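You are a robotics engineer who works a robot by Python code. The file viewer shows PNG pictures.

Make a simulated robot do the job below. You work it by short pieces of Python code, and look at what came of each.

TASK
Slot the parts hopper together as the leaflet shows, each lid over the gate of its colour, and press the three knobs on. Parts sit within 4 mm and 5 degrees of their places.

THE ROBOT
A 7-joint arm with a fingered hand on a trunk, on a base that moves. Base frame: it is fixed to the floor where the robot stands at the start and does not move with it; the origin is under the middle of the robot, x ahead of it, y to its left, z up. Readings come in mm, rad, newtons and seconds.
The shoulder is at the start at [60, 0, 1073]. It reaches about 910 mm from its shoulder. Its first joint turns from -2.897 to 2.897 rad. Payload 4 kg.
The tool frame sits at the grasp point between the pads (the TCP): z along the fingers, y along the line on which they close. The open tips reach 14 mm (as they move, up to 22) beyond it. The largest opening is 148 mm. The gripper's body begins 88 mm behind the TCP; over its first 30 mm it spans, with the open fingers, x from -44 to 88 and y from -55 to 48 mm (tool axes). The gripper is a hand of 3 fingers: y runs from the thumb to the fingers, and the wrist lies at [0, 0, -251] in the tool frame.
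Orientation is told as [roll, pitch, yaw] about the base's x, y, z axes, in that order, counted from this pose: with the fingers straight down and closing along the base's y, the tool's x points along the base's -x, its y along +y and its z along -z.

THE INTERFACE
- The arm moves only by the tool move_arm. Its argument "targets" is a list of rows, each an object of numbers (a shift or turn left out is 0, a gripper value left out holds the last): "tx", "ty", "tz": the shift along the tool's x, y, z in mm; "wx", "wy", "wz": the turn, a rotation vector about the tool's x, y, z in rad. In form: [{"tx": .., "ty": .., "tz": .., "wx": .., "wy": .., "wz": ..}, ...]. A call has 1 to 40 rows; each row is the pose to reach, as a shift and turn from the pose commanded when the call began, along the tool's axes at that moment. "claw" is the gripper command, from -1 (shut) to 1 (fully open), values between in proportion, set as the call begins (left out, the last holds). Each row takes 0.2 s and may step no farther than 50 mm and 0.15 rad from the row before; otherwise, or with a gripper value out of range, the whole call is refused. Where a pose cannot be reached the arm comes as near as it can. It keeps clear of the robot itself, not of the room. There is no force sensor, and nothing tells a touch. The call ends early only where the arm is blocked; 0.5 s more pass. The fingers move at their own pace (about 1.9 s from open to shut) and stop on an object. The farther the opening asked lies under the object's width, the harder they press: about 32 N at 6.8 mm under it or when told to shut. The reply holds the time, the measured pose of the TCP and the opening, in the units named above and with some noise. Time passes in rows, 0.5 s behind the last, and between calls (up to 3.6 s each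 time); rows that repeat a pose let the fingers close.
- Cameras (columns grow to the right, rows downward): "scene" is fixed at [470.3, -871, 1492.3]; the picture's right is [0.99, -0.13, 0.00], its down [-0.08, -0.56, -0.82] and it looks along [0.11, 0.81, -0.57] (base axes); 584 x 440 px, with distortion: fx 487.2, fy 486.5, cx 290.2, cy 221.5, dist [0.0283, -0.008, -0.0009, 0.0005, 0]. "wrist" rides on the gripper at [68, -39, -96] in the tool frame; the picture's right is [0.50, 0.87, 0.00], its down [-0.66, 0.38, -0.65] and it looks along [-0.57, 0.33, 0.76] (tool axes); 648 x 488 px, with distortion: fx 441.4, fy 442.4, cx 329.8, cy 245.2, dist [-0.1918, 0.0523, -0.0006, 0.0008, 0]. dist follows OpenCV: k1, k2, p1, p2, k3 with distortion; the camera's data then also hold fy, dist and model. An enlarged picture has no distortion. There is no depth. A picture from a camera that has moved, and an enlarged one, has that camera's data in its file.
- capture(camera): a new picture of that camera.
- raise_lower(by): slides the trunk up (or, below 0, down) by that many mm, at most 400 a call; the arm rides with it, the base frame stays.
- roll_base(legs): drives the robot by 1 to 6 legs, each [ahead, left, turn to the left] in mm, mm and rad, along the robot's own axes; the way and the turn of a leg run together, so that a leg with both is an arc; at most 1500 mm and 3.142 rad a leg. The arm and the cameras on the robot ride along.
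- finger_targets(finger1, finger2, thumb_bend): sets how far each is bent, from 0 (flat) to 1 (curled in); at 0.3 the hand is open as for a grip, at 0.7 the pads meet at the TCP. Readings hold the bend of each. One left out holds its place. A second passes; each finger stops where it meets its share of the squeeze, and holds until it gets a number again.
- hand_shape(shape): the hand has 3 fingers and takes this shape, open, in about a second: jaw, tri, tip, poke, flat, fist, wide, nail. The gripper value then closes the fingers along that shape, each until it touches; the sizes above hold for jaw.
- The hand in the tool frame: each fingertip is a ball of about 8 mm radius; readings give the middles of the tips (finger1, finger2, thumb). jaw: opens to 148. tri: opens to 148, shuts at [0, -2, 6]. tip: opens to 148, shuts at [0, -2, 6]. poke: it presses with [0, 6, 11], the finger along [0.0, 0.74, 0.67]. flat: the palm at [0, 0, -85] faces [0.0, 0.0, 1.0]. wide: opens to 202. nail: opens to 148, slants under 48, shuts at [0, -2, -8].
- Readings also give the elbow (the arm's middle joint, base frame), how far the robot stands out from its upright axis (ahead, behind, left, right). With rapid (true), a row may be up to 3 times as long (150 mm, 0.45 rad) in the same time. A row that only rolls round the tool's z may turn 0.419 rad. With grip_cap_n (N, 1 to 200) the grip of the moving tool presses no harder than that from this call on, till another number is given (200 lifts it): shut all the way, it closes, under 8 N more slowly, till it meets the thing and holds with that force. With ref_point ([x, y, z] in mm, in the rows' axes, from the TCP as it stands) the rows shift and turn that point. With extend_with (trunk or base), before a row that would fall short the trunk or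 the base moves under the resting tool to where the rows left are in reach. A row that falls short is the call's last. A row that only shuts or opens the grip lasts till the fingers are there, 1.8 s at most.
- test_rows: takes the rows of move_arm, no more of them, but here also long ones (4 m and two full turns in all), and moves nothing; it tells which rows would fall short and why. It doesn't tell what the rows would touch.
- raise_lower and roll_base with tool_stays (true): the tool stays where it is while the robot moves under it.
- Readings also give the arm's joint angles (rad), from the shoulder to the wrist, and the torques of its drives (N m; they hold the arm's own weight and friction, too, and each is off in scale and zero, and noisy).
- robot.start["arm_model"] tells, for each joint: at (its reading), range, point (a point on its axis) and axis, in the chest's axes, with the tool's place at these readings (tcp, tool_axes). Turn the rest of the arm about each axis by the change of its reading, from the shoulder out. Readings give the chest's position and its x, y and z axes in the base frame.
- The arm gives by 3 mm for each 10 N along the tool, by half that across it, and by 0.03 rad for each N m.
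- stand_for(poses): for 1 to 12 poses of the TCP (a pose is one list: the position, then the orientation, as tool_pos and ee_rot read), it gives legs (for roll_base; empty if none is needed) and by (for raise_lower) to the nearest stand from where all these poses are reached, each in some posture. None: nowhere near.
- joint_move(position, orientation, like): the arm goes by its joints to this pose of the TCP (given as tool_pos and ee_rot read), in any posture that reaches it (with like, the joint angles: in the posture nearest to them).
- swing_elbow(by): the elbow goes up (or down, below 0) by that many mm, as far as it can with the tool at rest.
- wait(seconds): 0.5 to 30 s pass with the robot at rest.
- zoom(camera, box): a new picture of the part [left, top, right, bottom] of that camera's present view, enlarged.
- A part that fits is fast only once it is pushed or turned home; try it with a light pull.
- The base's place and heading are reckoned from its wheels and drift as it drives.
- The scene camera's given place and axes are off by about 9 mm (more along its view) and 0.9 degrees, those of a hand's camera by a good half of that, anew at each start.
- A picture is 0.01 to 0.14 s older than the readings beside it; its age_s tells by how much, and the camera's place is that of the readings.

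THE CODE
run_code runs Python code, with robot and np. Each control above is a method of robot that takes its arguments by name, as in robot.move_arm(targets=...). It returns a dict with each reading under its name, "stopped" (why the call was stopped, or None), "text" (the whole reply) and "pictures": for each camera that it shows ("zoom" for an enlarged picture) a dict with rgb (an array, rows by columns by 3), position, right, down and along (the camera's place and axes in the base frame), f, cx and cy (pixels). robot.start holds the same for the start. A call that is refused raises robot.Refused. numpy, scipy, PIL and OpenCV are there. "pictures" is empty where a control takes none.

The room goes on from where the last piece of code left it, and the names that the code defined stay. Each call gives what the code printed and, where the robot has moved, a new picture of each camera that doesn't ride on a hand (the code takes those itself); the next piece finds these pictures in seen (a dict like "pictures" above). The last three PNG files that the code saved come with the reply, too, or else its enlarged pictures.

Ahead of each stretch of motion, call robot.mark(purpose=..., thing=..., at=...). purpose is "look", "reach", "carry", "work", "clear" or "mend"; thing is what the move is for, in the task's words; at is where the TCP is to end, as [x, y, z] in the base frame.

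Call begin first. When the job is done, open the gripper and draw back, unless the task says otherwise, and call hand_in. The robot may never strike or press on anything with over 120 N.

Request:
begin()

```text
The code runs in /workdir/runs/start0.
clock: 0.0
tool_pos: [296.6, -181.5, 1097.0]
ee_rot: [0.0, 0.001, 0.001]
grip_width: 148.0
shape: jaw
bend: [0.3, 0.3, 0.3]
fingertips: [[71.5, 40.3, 5.6], [-71.3, 40.5, 5.9], [-0.3, -81.4, 5.9]]
joint angles: [0.562, -0.175, -0.082, 2.053, -0.016, 1.264, -2.21]
joint torques: [0.32, -4.64, -0.17, -6.52, -0.03, -0.01, 0.03]
elbow: [38.7, 11.8, 1411.6]
trunk travel left (down, up): [-508.0, 82.0]
robot x, y, heading: [-3.5, -1.5, 0.001]
stands out: [378.0, 285.0, 322.0, 272.0]
chest position: [0.1, 0.3, 1073.5]
chest axes: [[1.0, 0.0, 0.0], [0.0, 1.0, 0.0], [0.0, 0.0, 1.0]]
at 0 s; pictures: scene
```

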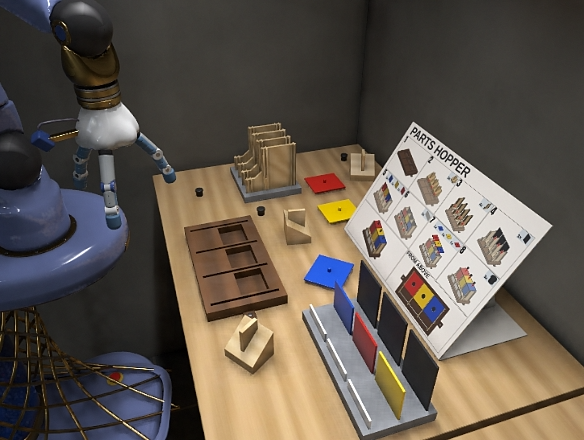

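```python
print(robot.start.keys())
print(robot.start['arm_model'])
p=robot.start['pictures']['scene']
print({k:v for k,v in p.items() if k!='rgb'})
from PIL import Image
import cv2
def save(pic,name):
    Image.fromarray(pic['rgb']).save(name)
r=robot.zoom(camera='scene',box=[340,115,560,365]); print(r['text']); z=r['pictures']['zoom']; print(z['rgb'].shape); save(z,'a.png')
r=robot.zoom(camera='scene',box=[170,110,390,280]); z=r['pictures']['zoom']; save(z,'b.png')
r=robot.capture(camera='wrist'); z=r['pictures']['wrist']; save(z,'c.png');print({k:v for k,v in z.items() if k!='rgb'})
```

```text
dict_keys(['stopped', 'text', 'clock', 'tool_pos', 'ee_rot', 'grip_width', 'shape', 'bend', 'fingertips', 'joint angles', 'joint torques', 'elbow', 'trunk travel left (down, up)', 'robot x, y, heading', 'stands out', 'chest position', 'chest axes', 'pictures', 'arm_model'])
{'at': [0.56217, -0.17471, -0.08186, 2.05233, -0.01484, 1.26362, -2.20924], 'range': [[-2.86234, 2.86234], [-1.46608, 2.05949], [-2.56563, 2.56563], [0.03491, 2.56563], [-2.86234, 2.86234], [-2.00713, 2.00713], [-3.00197, 3.00197]], 'point': [[60.0, 0.0, -161.7], [60.0, 0.0, 0.2], [45.2, 9.3, 99.6], [39.2, 9.5, 338.0], [127.0, -56.3, 341.5], [295.3, -181.2, 275.0], [295.3, -181.2, 205.0]], 'axis': [[0.0, 0.0, -1.0], [0.5331, 0.8461, 0.0], [-0.1471, 0.0926, 0.9848], [0.5994, 0.8003, 0.0142], [0.7655, -0.568, -0.3025], [0.5959, 0.8031, 0.0], [0.0, 0.0001, -1.0]], 'slides': [False, False, False, False, False, False, False], 'tcp': [295.3, -181.2, 24.3], 'tool_axes': [[-1.0, -0.0001, 0.0], [-0.0001, 1.0, 0.0001], [0.0, 0.0001, -1.0]]}
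{'position': array([ 470.3, -871. , 1492.3]), 'right': array([ 0.9912, -0.1321,  0.    ]), 'down': array([-0.0753, -0.565 , -0.8216]), 'along': array([ 0.1086,  0.8144, -0.57  ]), 'f': 487.2, 'cx': 290.2, 'cy': 221.5, 'fy': 486.5, 'dist': array([ 0.0283, -0.008 , -0.0009,  0.0005,  0.    ]), 'model': 'radial', 'age_s': 0.033}
1.77 times; it has an f, cx and cy of its own
(443, 584, 3)
{'position': array([ 227.6, -220.8, 1193.5]), 'right': array([-5.016e-01,  8.652e-01, -2.000e-04]), 'down': array([0.6542, 0.3795, 0.6542]), 'along': array([ 0.5661,  0.3279, -0.7563]), 'f': 441.4, 'cx': 329.8, 'cy': 245.2, 'fy': 442.4, 'dist': array([-0.1918,  0.0523, -0.0006,  0.0008,  0.    ]), 'model': 'radial', 'age_s': 0.054}
at 0 s; pictures: a.png, b.png, c.png
```

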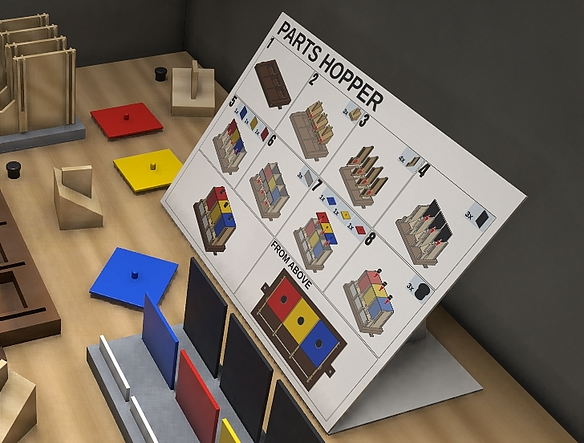

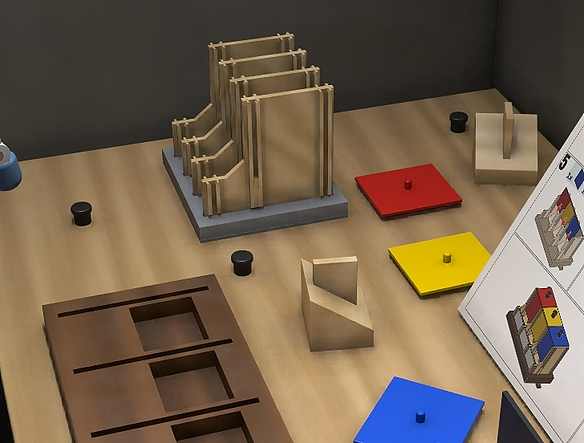

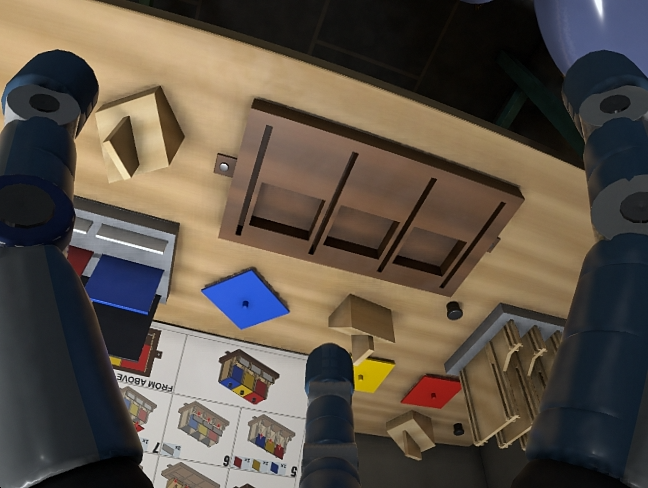

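```python
def zm(cam,box,name=None):
    r=robot.zoom(camera=cam,box=box); z=r['pictures']['zoom']
    if name: save(z,name)
    return z
z1=zm('scene',[375,135,475,210],'a.png')
z2=zm('scene',[440,185,540,260],'b.png')
z3=zm('scene',[350,175,450,250],'c.png')
```

```text
at 0 s; pictures: a.png, b.png, c.png
```

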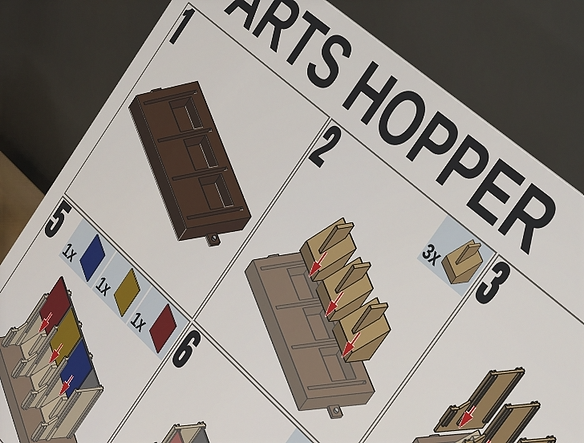

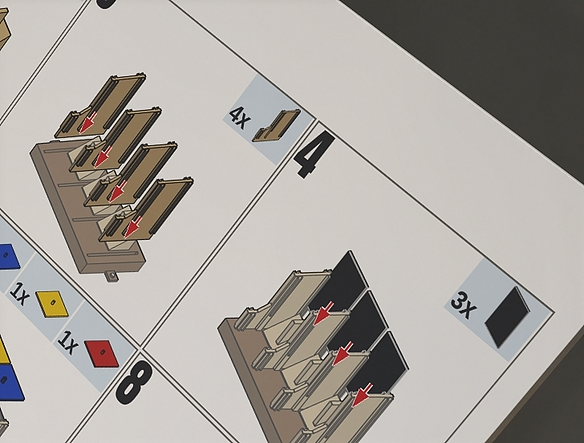

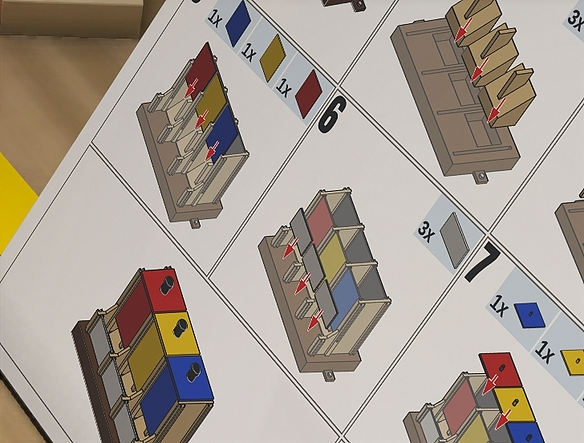

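```python
def ray(pic,u,v):
    u=np.asarray(u,float);v=np.asarray(v,float)
    fx=pic['f'];fy=pic.get('fy',fx)
    if pic.get('dist') is not None:
        K=np.array([[fx,0,pic['cx']],[0,fy,pic['cy']],[0,0,1]])
        pts=cv2.undistortPointsIter(np.stack([u,v],-1).reshape(-1,1,2),K,np.array(pic['dist']),None,None,(cv2.TERM_CRITERIA_COUNT|cv2.TERM_CRITERIA_EPS,50,1e-10)).reshape(u.shape+(2,))
        x,y=pts[...,0],pts[...,1]
    else:
        x=(u-pic['cx'])/fx;y=(v-pic['cy'])/fy
    return x[...,None]*pic['right']+y[...,None]*pic['down']+pic['along']
def proj(pic,P):
    P=np.asarray(P,float);d=P-pic['position']
    z=d@pic['along'];x=d@pic['right']/z;y=d@pic['down']/z
    fx=pic['f'];fy=pic.get('fy',fx)
    if pic.get('dist') is not None:
        k1,k2,p1,p2,k3=pic['dist'];r2=x*x+y*y
        s=1+k1*r2+k2*r2*r2+k3*r2**3
        x,y=x*s+2*p1*x*y+p2*(r2+2*x*x),y*s+p1*(r2+2*y*y)+2*p2*x*y
    return np.stack([fx*x+pic['cx'],fy*y+pic['cy']],-1)
def onz(pic,u,v,z):
    d=ray(pic,u,v);t=(z-pic['position'][2])/d[...,2]
    return pic['position']+t[...,None]*d
np.set_printoptions(precision=1,suppress=True,linewidth=160)
print({k:v for k,v in z1.items() if k!='rgb'})
S0=robot.start['pictures']['scene']
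def mosaic(cam,box,full,sc=6,tw=96,th=72):
    # undistorted mosaic
    l,t,r_,b=box
    out=np.zeros((int((b-t)*sc),int((r_-l)*sc),3),np.uint8)
    M=dict(position=full['position'],right=full['right'],down=full['down'],along=full['along'],f=full['f']*sc,cx=(full['cx']-l)*sc,cy=(full['cy']-t)*sc)
    uu,vv=np.meshgrid(np.arange(out.shape[1]),np.arange(out.shape[0]))
    D=ray(M,uu,vv)+M['position']
    best=np.full(out.shape[:2],1e9)
    H,W=full['rgb'].shape[:2]
    for y in np.arange(t,b,th-12):
        for x in np.arange(l,r_,tw-12):
            x0=int(min(max(x-4,0),W-tw));y0=int(min(max(y-4,0),H-th))
            z=robot.zoom(camera=cam,box=[x0,y0,x0+tw,y0+th])['pictures']['zoom']
            q=proj(z,D-M['position']+z['position']).astype(np.float32)
            h,w=z['rgb'].shape[:2]
            im=cv2.remap(z['rgb'],q[...,0],q[...,1],cv2.INTER_LINEAR)
            d=np.maximum(abs(q[...,0]/w-.5),abs(q[...,1]/h-.5))
            m=(d<0.499)&(d<best);out[m]=im[m];best[m]=d[m]
    M['rgb']=out
    return M
ML=mosaic('scene',[340,115,560,365],S0)
src=np.array([[414,122],[552,226],[441,360],[345,229]],float)
src=proj(ML,ray(S0,src[:,0],src[:,1])+S0['position'])
Hm=cv2.getPerspectiveTransform(src.astype(np.float32),np.float32([[0,0],[1600,0],[1600,1250],[0,1250]]))
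leaf=cv2.warpPerspective(ML['rgb'],Hm,(1600,1250),flags=cv2.INTER_CUBIC)
Image.fromarray(leaf).save('a.png')
```

```text
{'position': array([ 470.3, -871. , 1492.3]), 'right': array([ 1. , -0.1,  0. ]), 'down': array([-0.1, -0.6, -0.8]), 'along': array([ 0.1,  0.8, -0.6]), 'f': 2862.6, 'cx': -497.2, 'cy': 508.6, 'age_s': 0.033}
at 0 s; pictures: a.png
```

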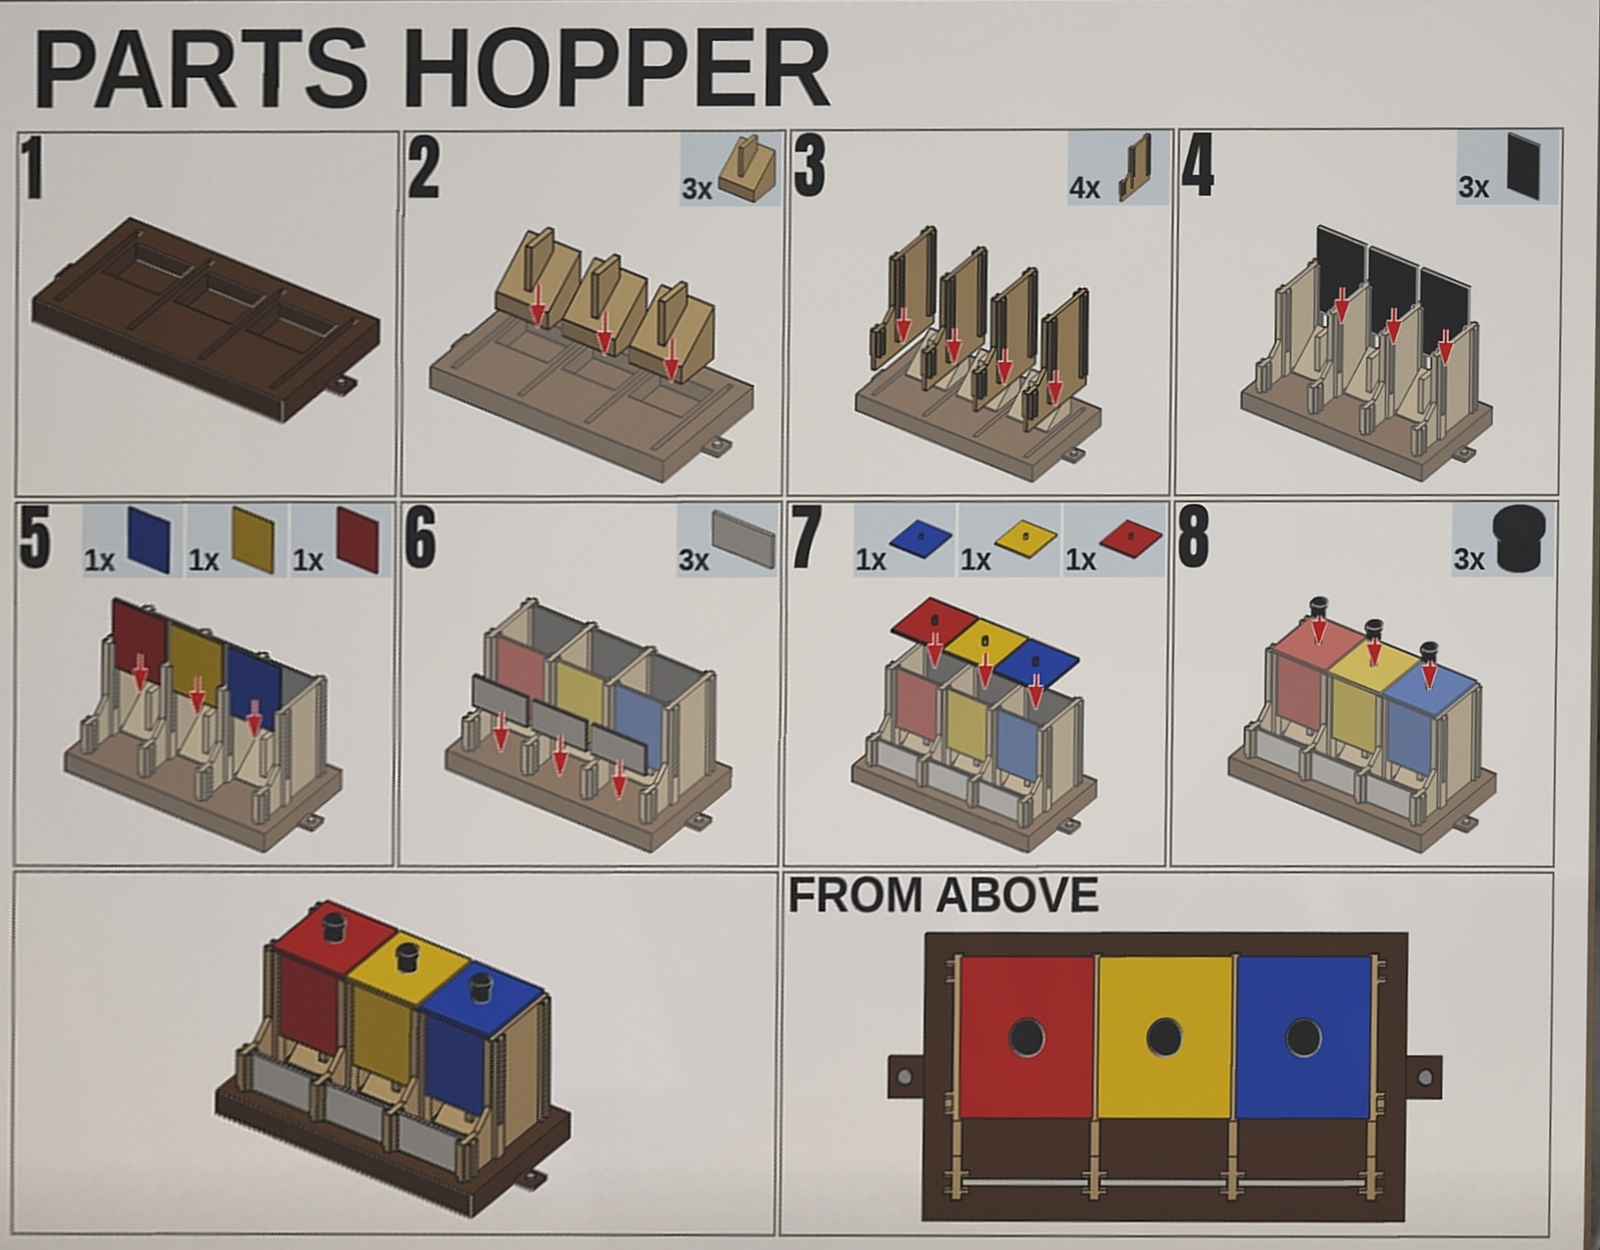

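```python
import time
t0=time.time()
MS=mosaic('scene',[150,110,450,440],S0)
print(time.time()-t0)
Image.fromarray(MS['rgb'][:900,200:1500]).save('a.png')
Image.fromarray(MS['rgb'][550:1650,100:1300]).save('b.png')
Image.fromarray(MS['rgb'][800:,800:]).save('c.png')
```

```text
78.95211601257324
at 0 s; pictures: a.png, b.png, c.png
```

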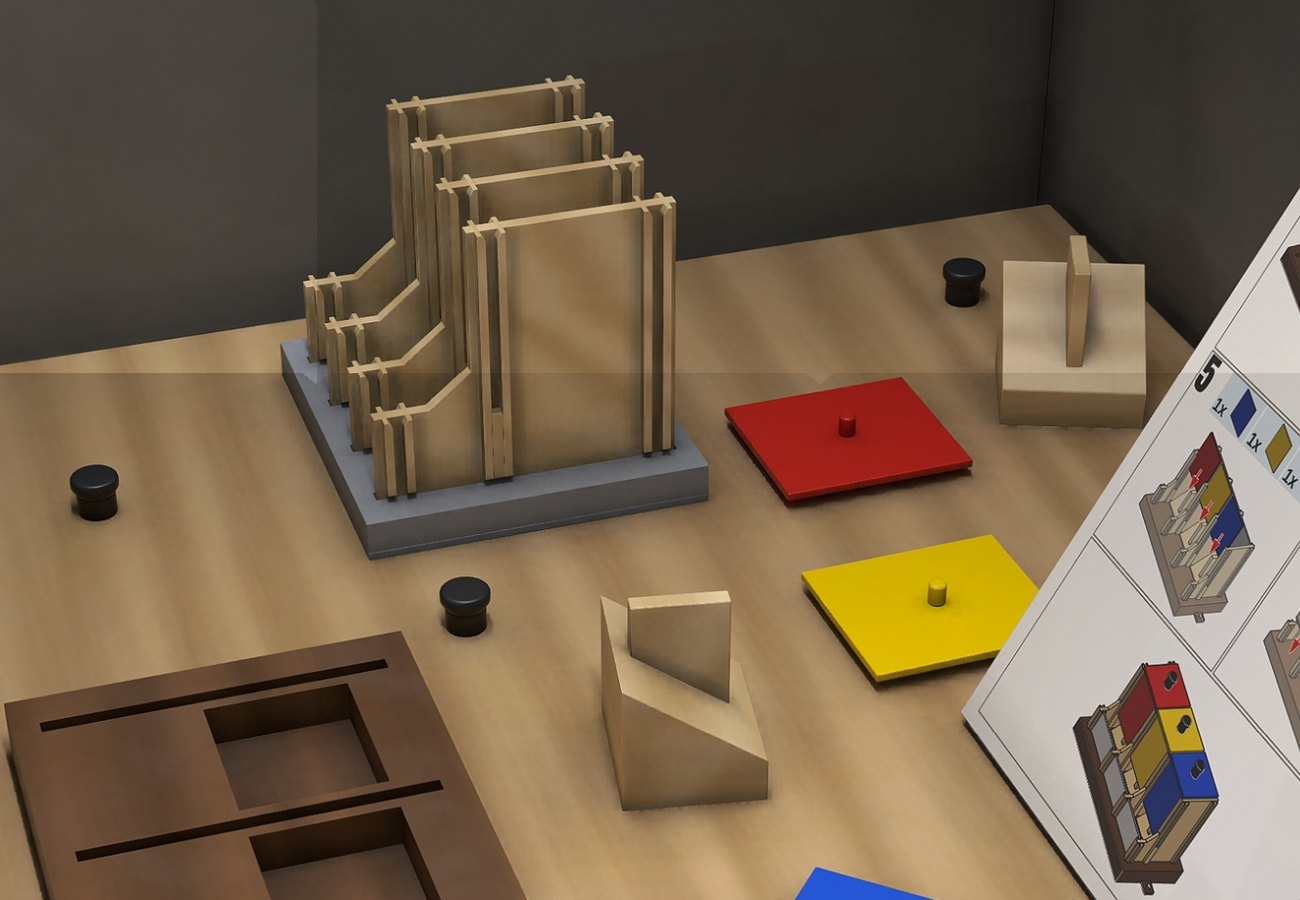

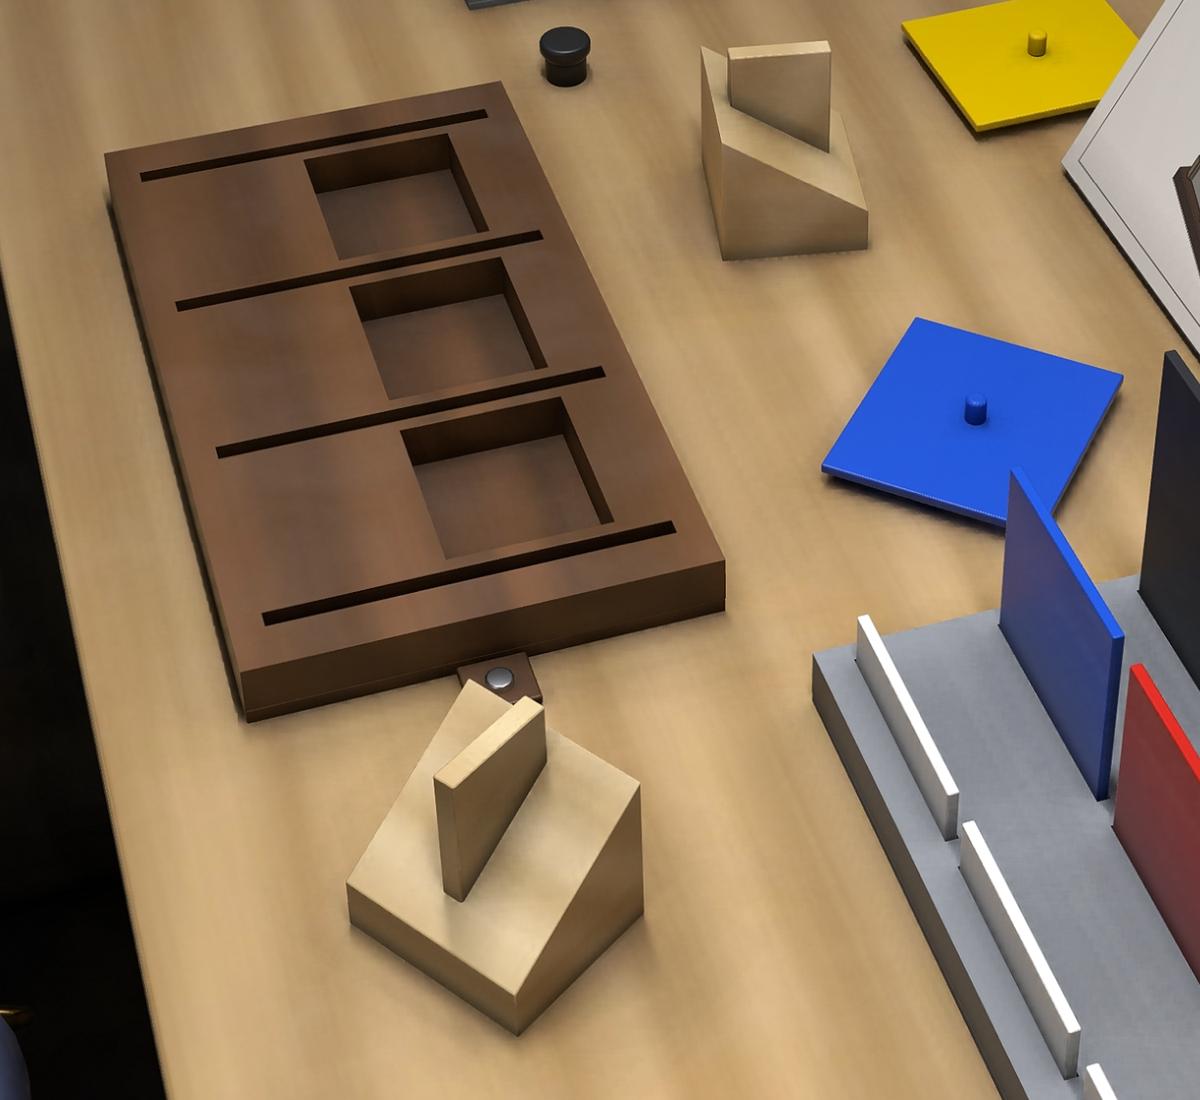

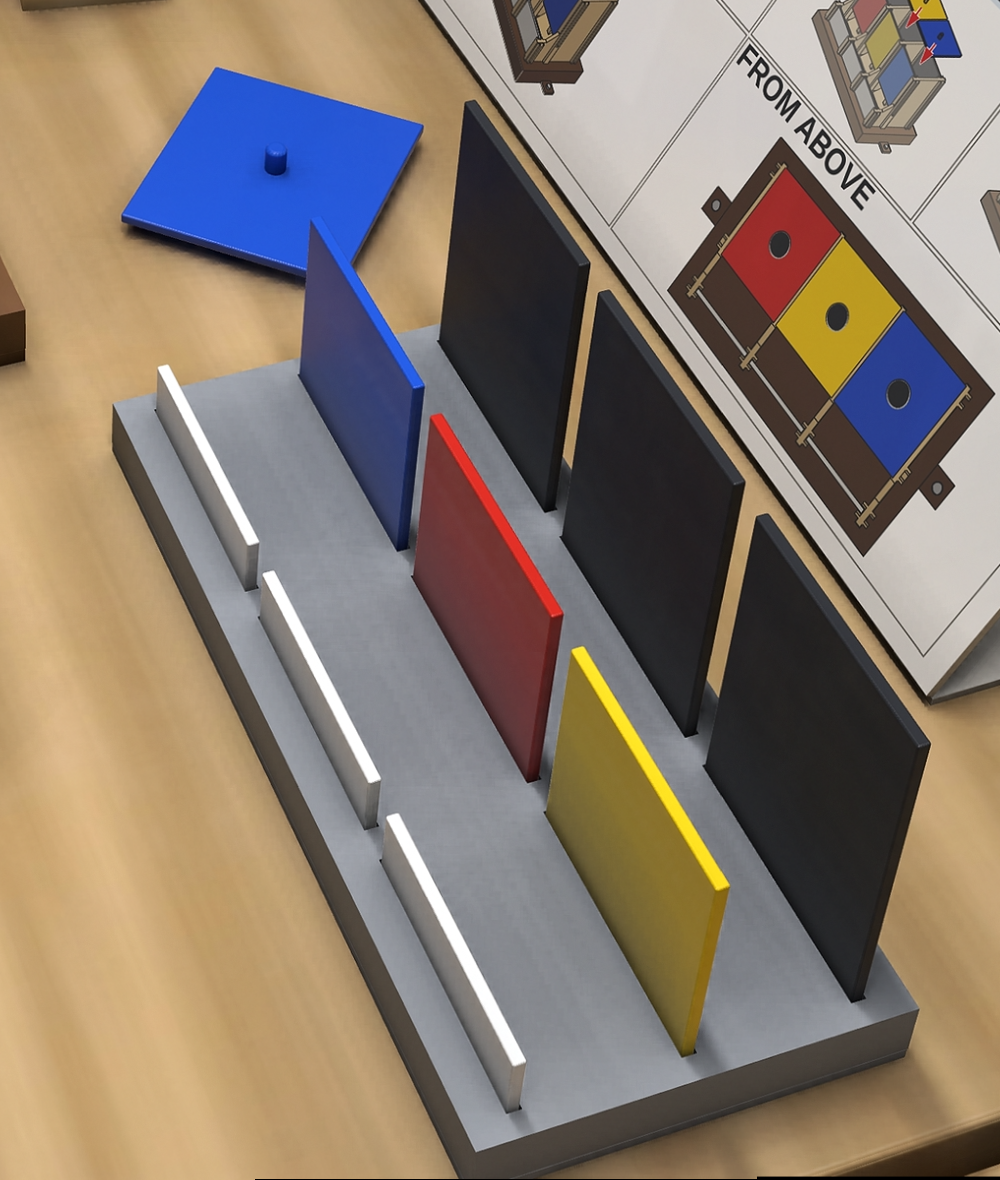

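```python
W0=robot.capture(camera='wrist')['pictures']['wrist']
t0=time.time()
MW0=mosaic('wrist',[60,60,580,470],W0,sc=3,tw=216,th=162)
print(time.time()-t0)
save(MW0,'a.png')
import pickle
pickle.dump((S0,MS,W0,MW0,ML),open('p0.pkl','wb'))
```

```text
17.27808117866516
at 0 s; pictures: a.png
```

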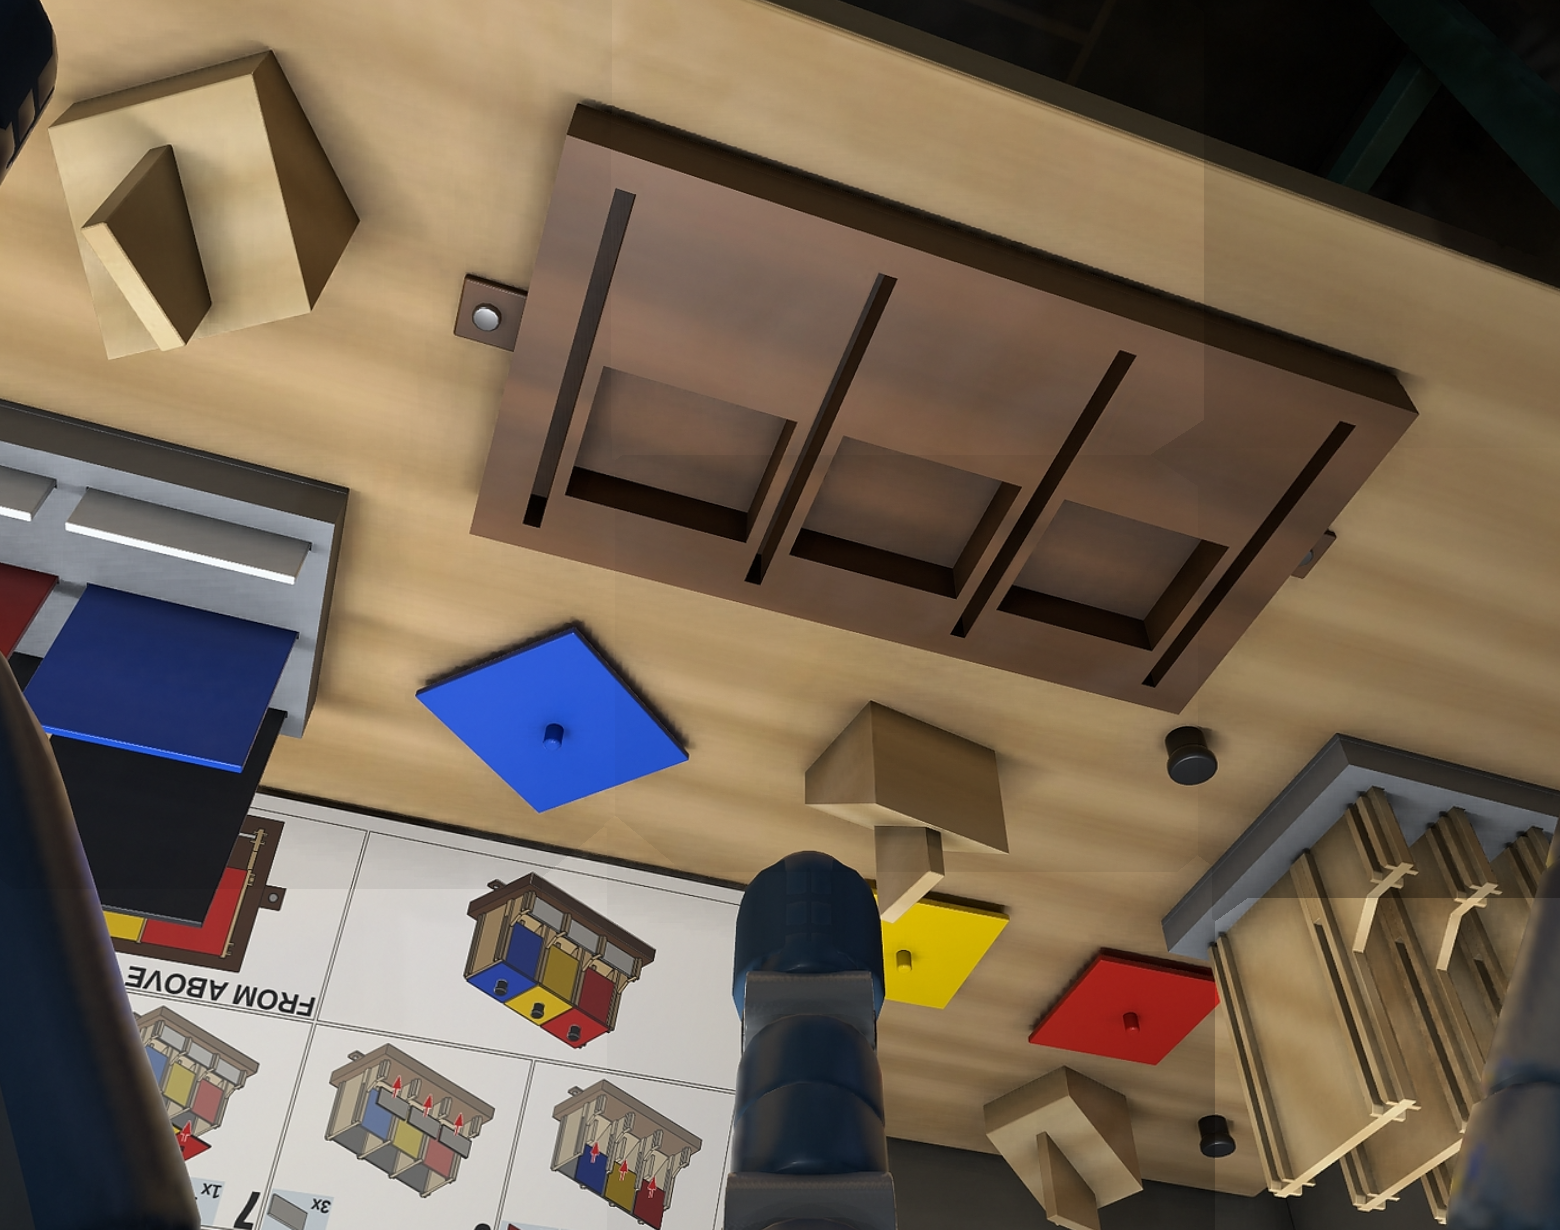

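```python
from scipy.optimize import least_squares
from scipy.spatial.transform import Rotation as Rot
def tri(obs):
    A=np.zeros((3,3));b=np.zeros(3)
    for pic,(u,v) in obs:
        d=ray(pic,u,v);d/=np.linalg.norm(d);M=np.eye(3)-np.outer(d,d);A+=M;b+=M@pic['position']
    P=np.linalg.solve(A,b)
    e=[]
    for pic,(u,v) in obs:
        d=ray(pic,u,v);d/=np.linalg.norm(d);w=P-pic['position'];e.append(np.linalg.norm(w-d*(w@d)))
    return P,np.array(e)
A=lambda x,y:(x+200,y); B=lambda x,y:(x+100,y+550); C=lambda x,y:(x+800,y+800)
pts0={
'b_fl':(B(105,154),(1419,413)),'b_bl':(B(501,81),(1181,713)),'b_br':(B(725,560),(471,532)),'b_fr':(B(242,672),(567,134)),
'b_fr_bot':(B(248,722),(578,104)),
's0_fl':(B(140,173),(1356,426)),'s0_br':(B(488,117),(1142,684)),
's1_fl':(B(175,302),(1137,355)),'s1_br':(B(544,239),(950,634)),
's2_fl':(B(215,448),(897,277)),'s2_br':(B(606,376),(744,581)),
's3_fl':(B(261,613),(636,194)),'s3_br':(B(677,532),(523,524)),
'p0_fl':(B(303,160),(1229,547)),'p0_bl':(B(449,134),(1150,650)),
'p1_fl':(B(349,287),(1022,487)),'p1_bl':(B(502,257),(957,598)),
'p2_fl':(B(400,431),(798,421)),'p2_bl':(B(562,396),(747,542)),'p2_br':(B(613,521),(565,494)),'p2_fr':(B(447,559),(604,366)),
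'screw':(B(499,678),(486,317)),
'bl_a':(B(822,466),(576,626)),'bl_b':(B(917,318),(688,757)),'bl_c':(B(1123,375),(540,812)),'bl_pin':(B(975,401),(552,741)),
'r_pin':(A(847,418),(1132,1026)),'r_a':(A(725,409),(1220,999)),'r_b':(A(902,377),(1156,1064)),'r_c':(A(972,462),(1030,1041)),'r_d':(A(789,496),(1101,955)),
'y_pin':(A(937,585),(904,965)),'y_a':(A(802,573),(1008,917)),'y_b':(A(992,535),(944,1008)),
'k1':(A(465,590),(1192,765)),'k2':(A(964,266),(1217,1145)),
'rA_1':(B(346,884),(50,128)),'rA_2':(B(517,992),(48,130)),'rA_hl':(B(470,679),(309,313)),'rA_hr':(B(640,783),(108,359)),'rA_lo':(B(346,884),(251,74)),
'rA_f1':(B(434,776),(104,222)),'rA_f2':(B(453,787),(82,228)),'rA_f3':(B(544,707),(164,350)),'rA_f4':(B(526,697),(185,345)),
'rackP_c':(C(113,405),(335,523)),'lip0_a':(C(157,367),(296,577)),'lip0_b':(C(259,542),(66,529)),
'gb':(C(311,219),(243,766)),'back0':(C(464,102),(203,922)),
'rackW':(A(367,525),(1350,764)),'rackW2':(A(708,464),(1170,951)),
'w0_topf':(A(464,231),(1412,1102)),'w0_topb':(A(676,202),(1272,1192)),
}
for k,(a,b) in pts0.items():
    P,e=tri([(MS,a),(MW0,b)]);print(k,P,e)
```

```text
b_fl [345.8  83.2 829. ] [1.9 1.9]
b_bl [502.5 115.7 826.4] [2.8 2.8]
b_br [ 557.1 -171.7  825.3] [1.9 1.9]
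b_fr [ 400.4 -201.5  825.8] [1.4 1.4]
b_fr_bot [ 400.3 -201.4  803.6] [1.3 1.3]
s0_fl [360.   68.5 829.2] [1.6 1.6]
s0_br [495.7  89.1 827.9] [2.5 2.5]
s1_fl [375.3 -12.7 828.1] [1.4 1.4]
s1_br [511.6   7.1 827.2] [2.3 2.3]
s2_fl [390.8 -94.8 827.3] [1.3 1.3]
s2_br [527.2 -75.1 827. ] [2. 2.]
s3_fl [ 406.6 -176.6  826.7] [1.2 1.2]
s3_br [ 543.1 -157.1  826.3] [1.7 1.7]
p0_fl [422.5  68.7 828.9] [2. 2.]
p0_bl [479.6  79.9 827.4] [2.6 2.6]
p1_fl [438.4 -12.3 827.7] [1.8 1.8]
p1_bl [495.2  -0.7 826.3] [2.3 2.3]
p2_fl [453.9 -94.  826.6] [1.6 1.6]
p2_bl [510.8 -82.7 825.9] [2.2 2.2]
p2_br [ 522.5 -149.5  826.7] [1.8 1.8]
p2_fr [ 466.8 -159.7  826.4] [1.5 1.5]
screw [ 480.4 -198.7  809.1] [1.7 1.7]
bl_a [ 598.  -114.6  809.8] [3.2 3.2]
bl_b [645.7 -39.9 811.3] [3.2 3.2]
bl_c [713.8 -81.9 811.5] [2.8 2.8]
bl_pin [655.3 -99.2 820.3] [2.8 2.8]
r_pin [716.1 267.  820.4] [5.3 5.3]
r_a [661.9 278.7 825.6] [2.7 2.7]
r_b [752.7 316.4 812. ] [5.2 5.2]
r_c [768.6 238.1 811.1] [4.4 4.4]
r_d [681.  219.8 810.6] [5. 5.]
y_pin [727.  126.1 820.5] [4.5 4.5]
y_a [675.2 155.5 812.1] [4.5 4.5]
y_b [763.1 175.8 811.5] [4.2 4.2]
k1 [530.8 147.9 821.4] [4.1 4.1]
k2 [802.5 405.5 820. ] [7.2 7.2]
rA_1 [ 438.7 -321.1  866.8] [5.6 5.6]
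rA_2 [ 477.4 -332.5  821.3] [1.6 1.6]
rA_hl [ 471.5 -246.5  859. ] [1. 1.]
rA_hr [ 517.3 -293.6  858.6] [1.2 1.2]
rA_lo [ 431.  -286.1  820.6] [0.9 0.9]
rA_f1 [ 459.3 -299.2  876. ] [1.1 1.1]
rA_f2 [ 464.2 -303.9  875.7] [1.2 1.2]
rA_f3 [ 491.7 -276.9  875.6] [1.2 1.2]
rA_f4 [ 487.  -272.2  875.6] [1.1 1.1]
rackP_c [ 579.7 -215.8  823. ] [1.7 1.7]
lip0_a [ 592.6 -220.6  842.6] [1.7 1.7]
lip0_b [ 610.3 -295.6  842.7] [1.7 1.7]
gb [ 641.2 -211.5  890.3] [1.7 1.7]
back0 [ 688.9 -202.5  923.8] [1.9 1.9]
rackW [493.6 203.4 823.2] [3.1 3.1]
rackW2 [646.8 234.2 821.9] [4.4 4.4]
w0_topf [543.1 236.  943.7] [2.9 2.9]
w0_topb [634.6 249.7 942.8] [4.6 4.6]
at 0 s; pictures: none, as the robot has not moved
```

```python
za=zm('scene',[50,100,190,240],'a.png')
zb=zm('scene',[0,200,300,440],'b.png')
zc=zm('wrist',[300,0,648,260],'c.png')
for i in range(5):
    r=robot.capture(camera='wrist');print(r.get('tool_pos'),r.get('ee_rot'),r['pictures']['wrist']['position'],r['pictures']['wrist']['along']*1000)
print(r['text'])
for uv in [(153,176),(205,438),(180,310),(360,145)]:
    print(uv,onz(S0,*uv,802))
for n,uv,z in [('k0',A(94,478),821),('k2',A(964,266),821),('rC_f1',A(1078,237),876),('rC_f2',A(1082,275),876),('rB_f1',A(628,602),876),('rB_f2',A(730,597),876),('back2',C(926,744),924),('back2a',C(762,517),924),('w3',A(388,103),943),('w3b',A(584,81),943)]:
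    print(n,onz(MS,*uv,z))
print(robot.stand_for(poses=[[830,350,865,0,0,0]]))
```

```text
None None [ 227.6 -220.8 1193.5] [ 566.1  327.9 -756.3]
None None [ 227.6 -220.8 1193.5] [ 566.1  327.9 -756.3]
None None [ 227.6 -220.8 1193.5] [ 566.1  327.9 -756.3]
None None [ 227.6 -220.8 1193.5] [ 566.1  327.9 -756.3]
None None [ 227.6 -220.8 1193.5] [ 566.1  327.9 -756.3]
taken
(153, 176) [242.4 394.  802. ]
(205, 438) [ 398.4 -437.1  802. ]
(180, 310) [ 346.6 -159.3  802. ]
(360, 145) [880.6 512.8 802. ]
k0 [376.7 268.  821. ]
k2 [806.1 419.  821. ]
rC_f1 [838.3 335.5 876. ]
rC_f2 [830.2 297.3 876. ]
rB_f1 [588.7  54.8 876. ]
rB_f2 [627.9  53.1 876. ]
back2 [ 739.2 -449.4  924. ]
back2a [ 724.4 -374.9  924. ]
w3 [520.2 379.2 943. ]
w3b [611.9 392.  943. ]
{'stopped': None, 'text': 'legs: [[375.0, 0.0, 0.0], [0.0, 0.0, 0.524]]\nby: -200.0', 'legs': [[375.0, 0.0, 0.0], [0.0, 0.0, 0.524]], 'by': -200.0, 'pictures': {}}
at 0 s; pictures: scene, a.png, b.png, c.png
```

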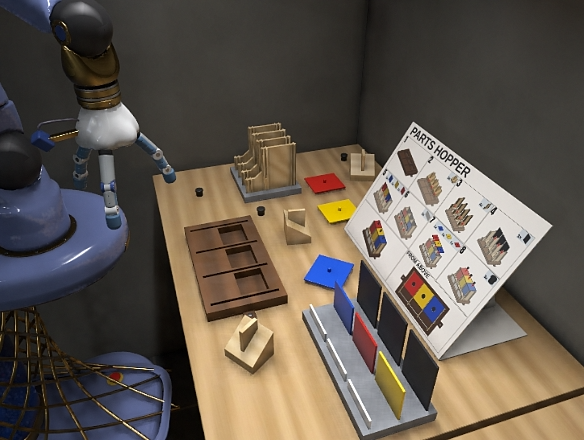

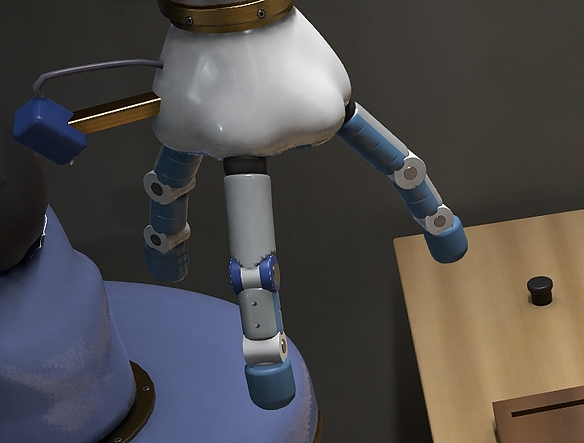

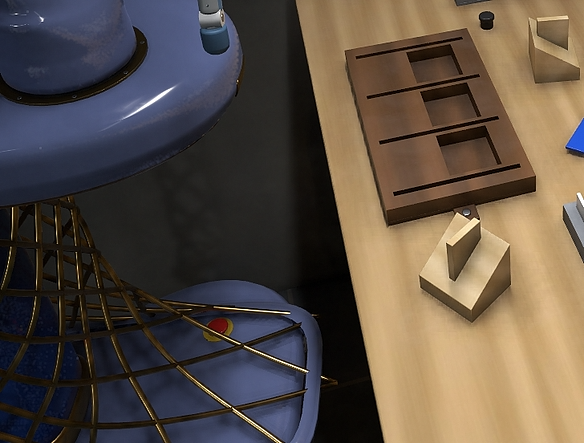

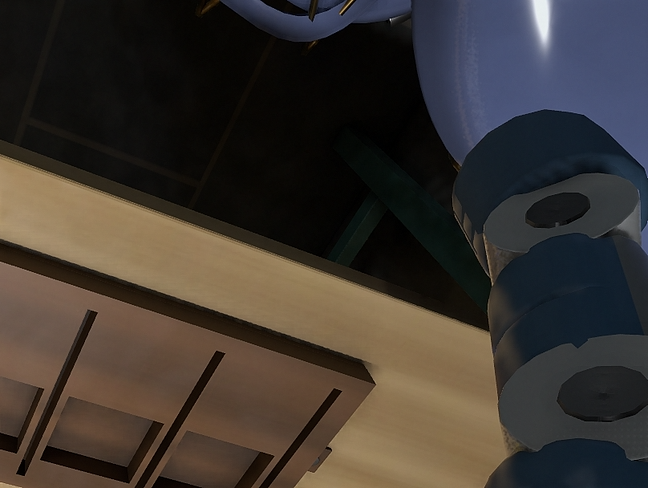

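```python
zd=zm('scene',[0,150,200,330],'a.png')
def draw(pic,polys,name,col=(0,255,0),crop=None,sc=1):
    im=pic['rgb'].copy()
    if sc!=1: im=cv2.resize(im,None,fx=sc,fy=sc,interpolation=cv2.INTER_CUBIC)
    for P in polys:
        q=(proj(pic,P)+0.5)*sc-0.5
        if len(q)==1: cv2.circle(im,tuple(np.round(q[0]*16).astype(int)),40,col,1,cv2.LINE_AA,4)
        else: cv2.polylines(im,[np.round(q*16).astype(np.int32)],False,col,1,cv2.LINE_AA,4)
    if crop: im=im[crop[1]*sc:crop[3]*sc,crop[0]*sc:crop[2]*sc]
    Image.fromarray(im).save(name)
th=np.linspace(0,2*np.pi,100)
circ=lambda x,y,z,R:np.stack([x+R*np.cos(th),y+R*np.sin(th),z+0*th],-1)
draw(zd,[circ(0,0,z,272) for z in (800,850,900)],'b.png',sc=2)
draw(W0,[circ(0,0,z,272) for z in (800,850,900)],'c.png',sc=2)
for uv in [(345,130),(385,190),(487,310),(340,260)]:
    print(uv,[onz(zc,*uv,z) for z in (0,200,400)])
```

```text
code8:8: RuntimeWarning: invalid value encountered in cast
  else: cv2.polylines(im,[np.round(q*16).astype(np.int32)],False,col,1,cv2.LINE_AA,4)
(345, 130) [array([285.4, 353.4,   0. ]), array([275.7, 257.2, 200. ]), array([266., 161., 400.])]
(385, 190) [array([320.8, 481.5,   0. ]), array([305.2, 363.8, 200. ]), array([289.6, 246.1, 400. ])]
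(487, 310) [array([384. , 821.2,   0. ]), array([357.8, 646.6, 200. ]), array([331.6, 472. , 400. ])]
(340, 260) [array([449.9, 507.6,   0. ]), array([412.7, 385.6, 200. ]), array([375.4, 263.5, 400. ])]
at 0 s; pictures: a.png, b.png, c.png
```

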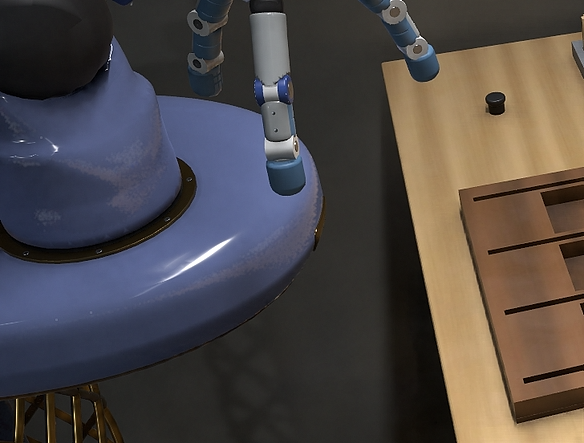

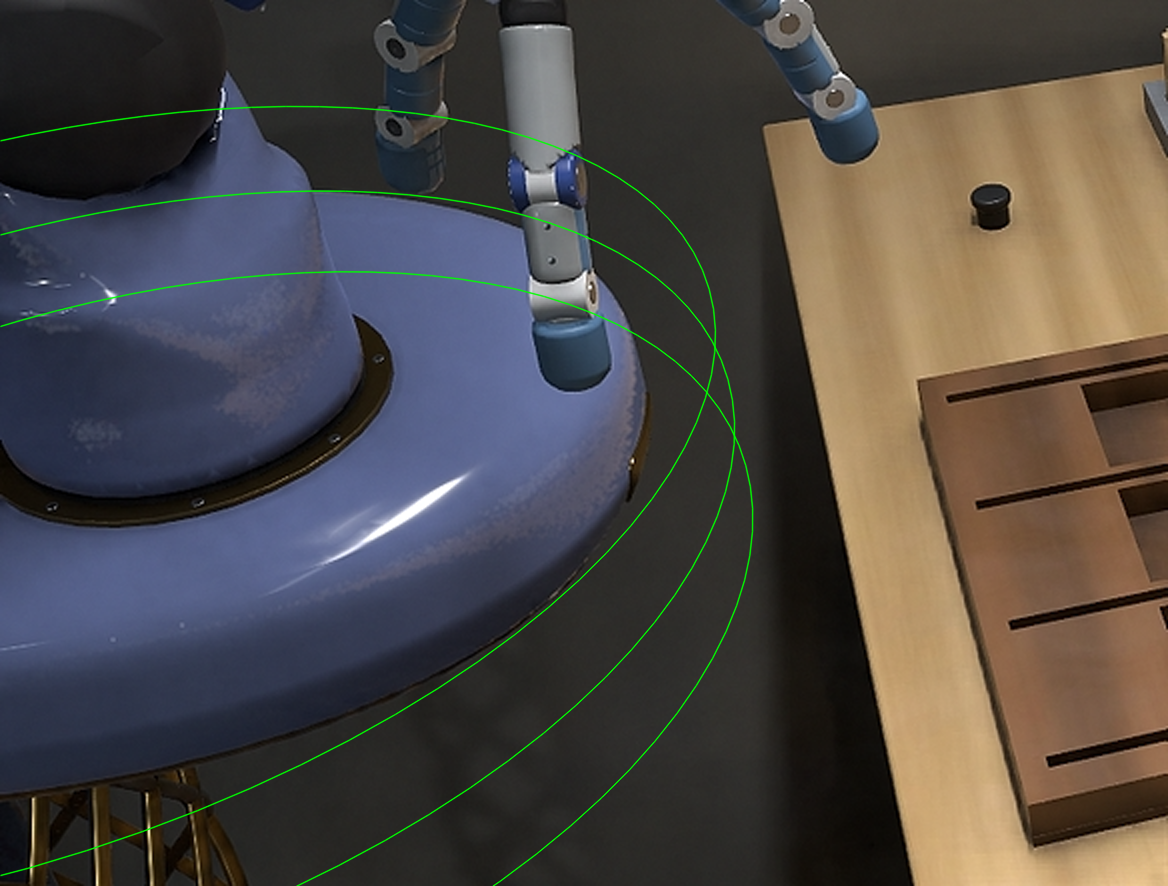

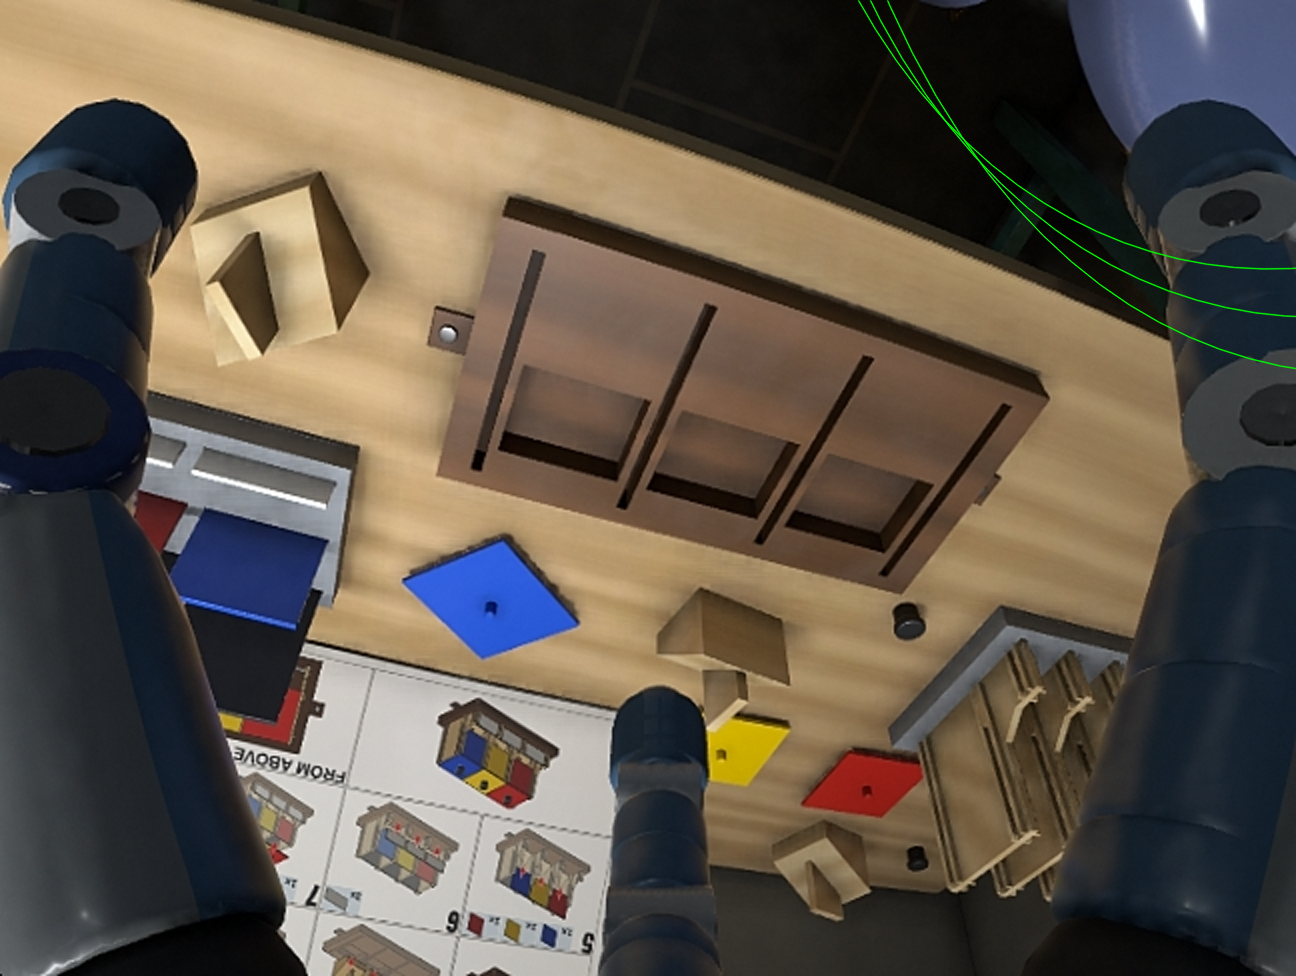

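```python
def ony(pic,u,v,y):
    d=ray(pic,u,v);t=(y-pic['position'][1])/d[...,1]
    return pic['position']+t[...,None]*d
ze=zm('scene',[0,280,200,440],'a.png')
for uv in [(200,770),(215,800),(235,850),(248,885)]:
    print(uv,ony(zd,uv[0]/2,uv[1]/2,0),ony(zd,uv[0]/2,uv[1]/2,30))
rim=np.array([(0,797),(200,765),(350,720),(470,660),(560,595),(610,540)])/2
for z in (820,840,860,880,900,920):
    print(z,onz(zd,rim[:,0],rim[:,1],z)[:,:2].ravel())
print(ony(zd,645/2,440/2,0),ony(zd,633/2,465/2,0))
for uv in [(1070,0),(1090,80),(1130,150)]:
    print([onz(W0,uv[0]/2,uv[1]/2,z) for z in (860,900,940)])
for uv in [(950,5),(985,2)]:
    print([onz(W0,uv[0]/2,uv[1]/2,z) for z in (200,300,400)])
for uv in [(168,400),(160,365),(165,438),(130,352)]:
    print([onz(S0,*uv,z) for z in (200,300,400)])
```

```text
(200, 770) [  7.2   0.  699.7] [ -8.8  30.  672.4]
(215, 800) [  8.4   0.  680.1] [ -7.5  30.  652.1]
(235, 850) [  8.2   0.  646.8] [ -7.7  30.  617.7]
(248, 885) [  7.7   0.  622.9] [ -8.3  30.  593. ]
820 [   4.8 -137.3   76.7 -129.3  129.2 -110.6  170.1  -80.   200.2  -42.4  216.    -7. ]
840 [  18.7 -159.2   88.4 -151.4  139.4 -133.3  179.  -103.5  208.3  -67.   223.5  -32.7]
860 [  32.5 -181.   100.1 -173.5  149.5 -155.9  188.  -127.1  216.3  -91.7  231.1  -58.4]
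880 [  46.4 -202.8  111.8 -195.5  159.7 -178.5  196.9 -150.6  224.3 -116.3  238.7  -84.1]
900 [  60.2 -224.7  123.5 -217.6  169.8 -201.1  205.8 -174.1  232.4 -141.   246.2 -109.8]
920 [  74.1 -246.5  135.2 -239.6  180.  -223.7  214.7 -197.7  240.4 -165.6  253.8 -135.5]
[238.8   0.  867.7] [231.4   0.  854.9]
[array([200.1, -65.2, 860. ]), array([203.4, -83.9, 900. ]), array([ 206.7, -102.5,  940. ])]
[array([217.3, -37.9, 860. ]), array([218.5, -59.9, 900. ]), array([219.7, -81.8, 940. ])]
[array([227.8,  -3.6, 860. ]), array([227.7, -29.7, 900. ]), array([227.7, -55.7, 940. ])]
[array([225.6, 135.2, 200. ]), array([225.8,  99.4, 300. ]), array([226. ,  63.6, 400. ])]
[array([201.6, 165.3, 200. ]), array([204.2, 126.4, 300. ]), array([206.8,  87.6, 400. ])]
[array([223. ,  80.7, 200. ]), array([242.1,   7. , 300. ]), array([261.3, -66.6, 400. ])]
[array([187.5, 217.2, 200. ]), array([209.4, 133. , 300. ]), array([231.3,  48.8, 400. ])]
[array([223.8, -43.3, 200. ]), array([ 242.9, -107.3,  300. ]), array([ 261.9, -171.4,  400. ])]
[array([ 83.7, 285.4, 200. ]), array([113.6, 196. , 300. ]), array([143.5, 106.5, 400. ])]
at 0 s; pictures: a.png
```

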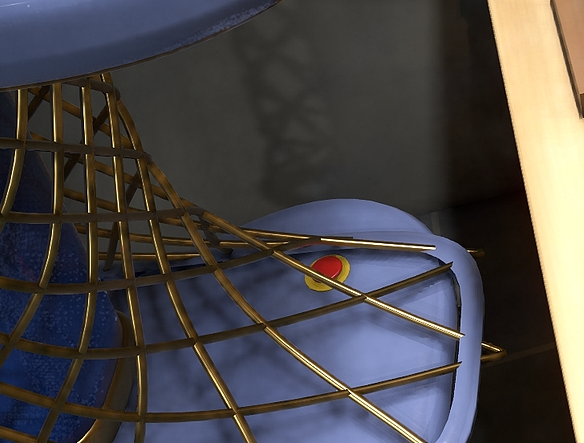

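```python
def bright(pic,g=0.45):
    q=dict(pic);q['rgb']=(255*(pic['rgb']/255.)**g).astype(np.uint8);return q
zf=zm('wrist',[400,0,620,170]);
draw(bright(zf),[np.array([[285,353,z] for z in (0,200,400,600,780)])],'a.png',sc=2)
draw(bright(W0),[],'b.png',sc=2)
draw(bright(S0),[np.array([[285,353,z] for z in (0,200,400,600,780)])],'c.png',sc=2)
```

```text
at 0 s; pictures: a.png, b.png, c.png
```

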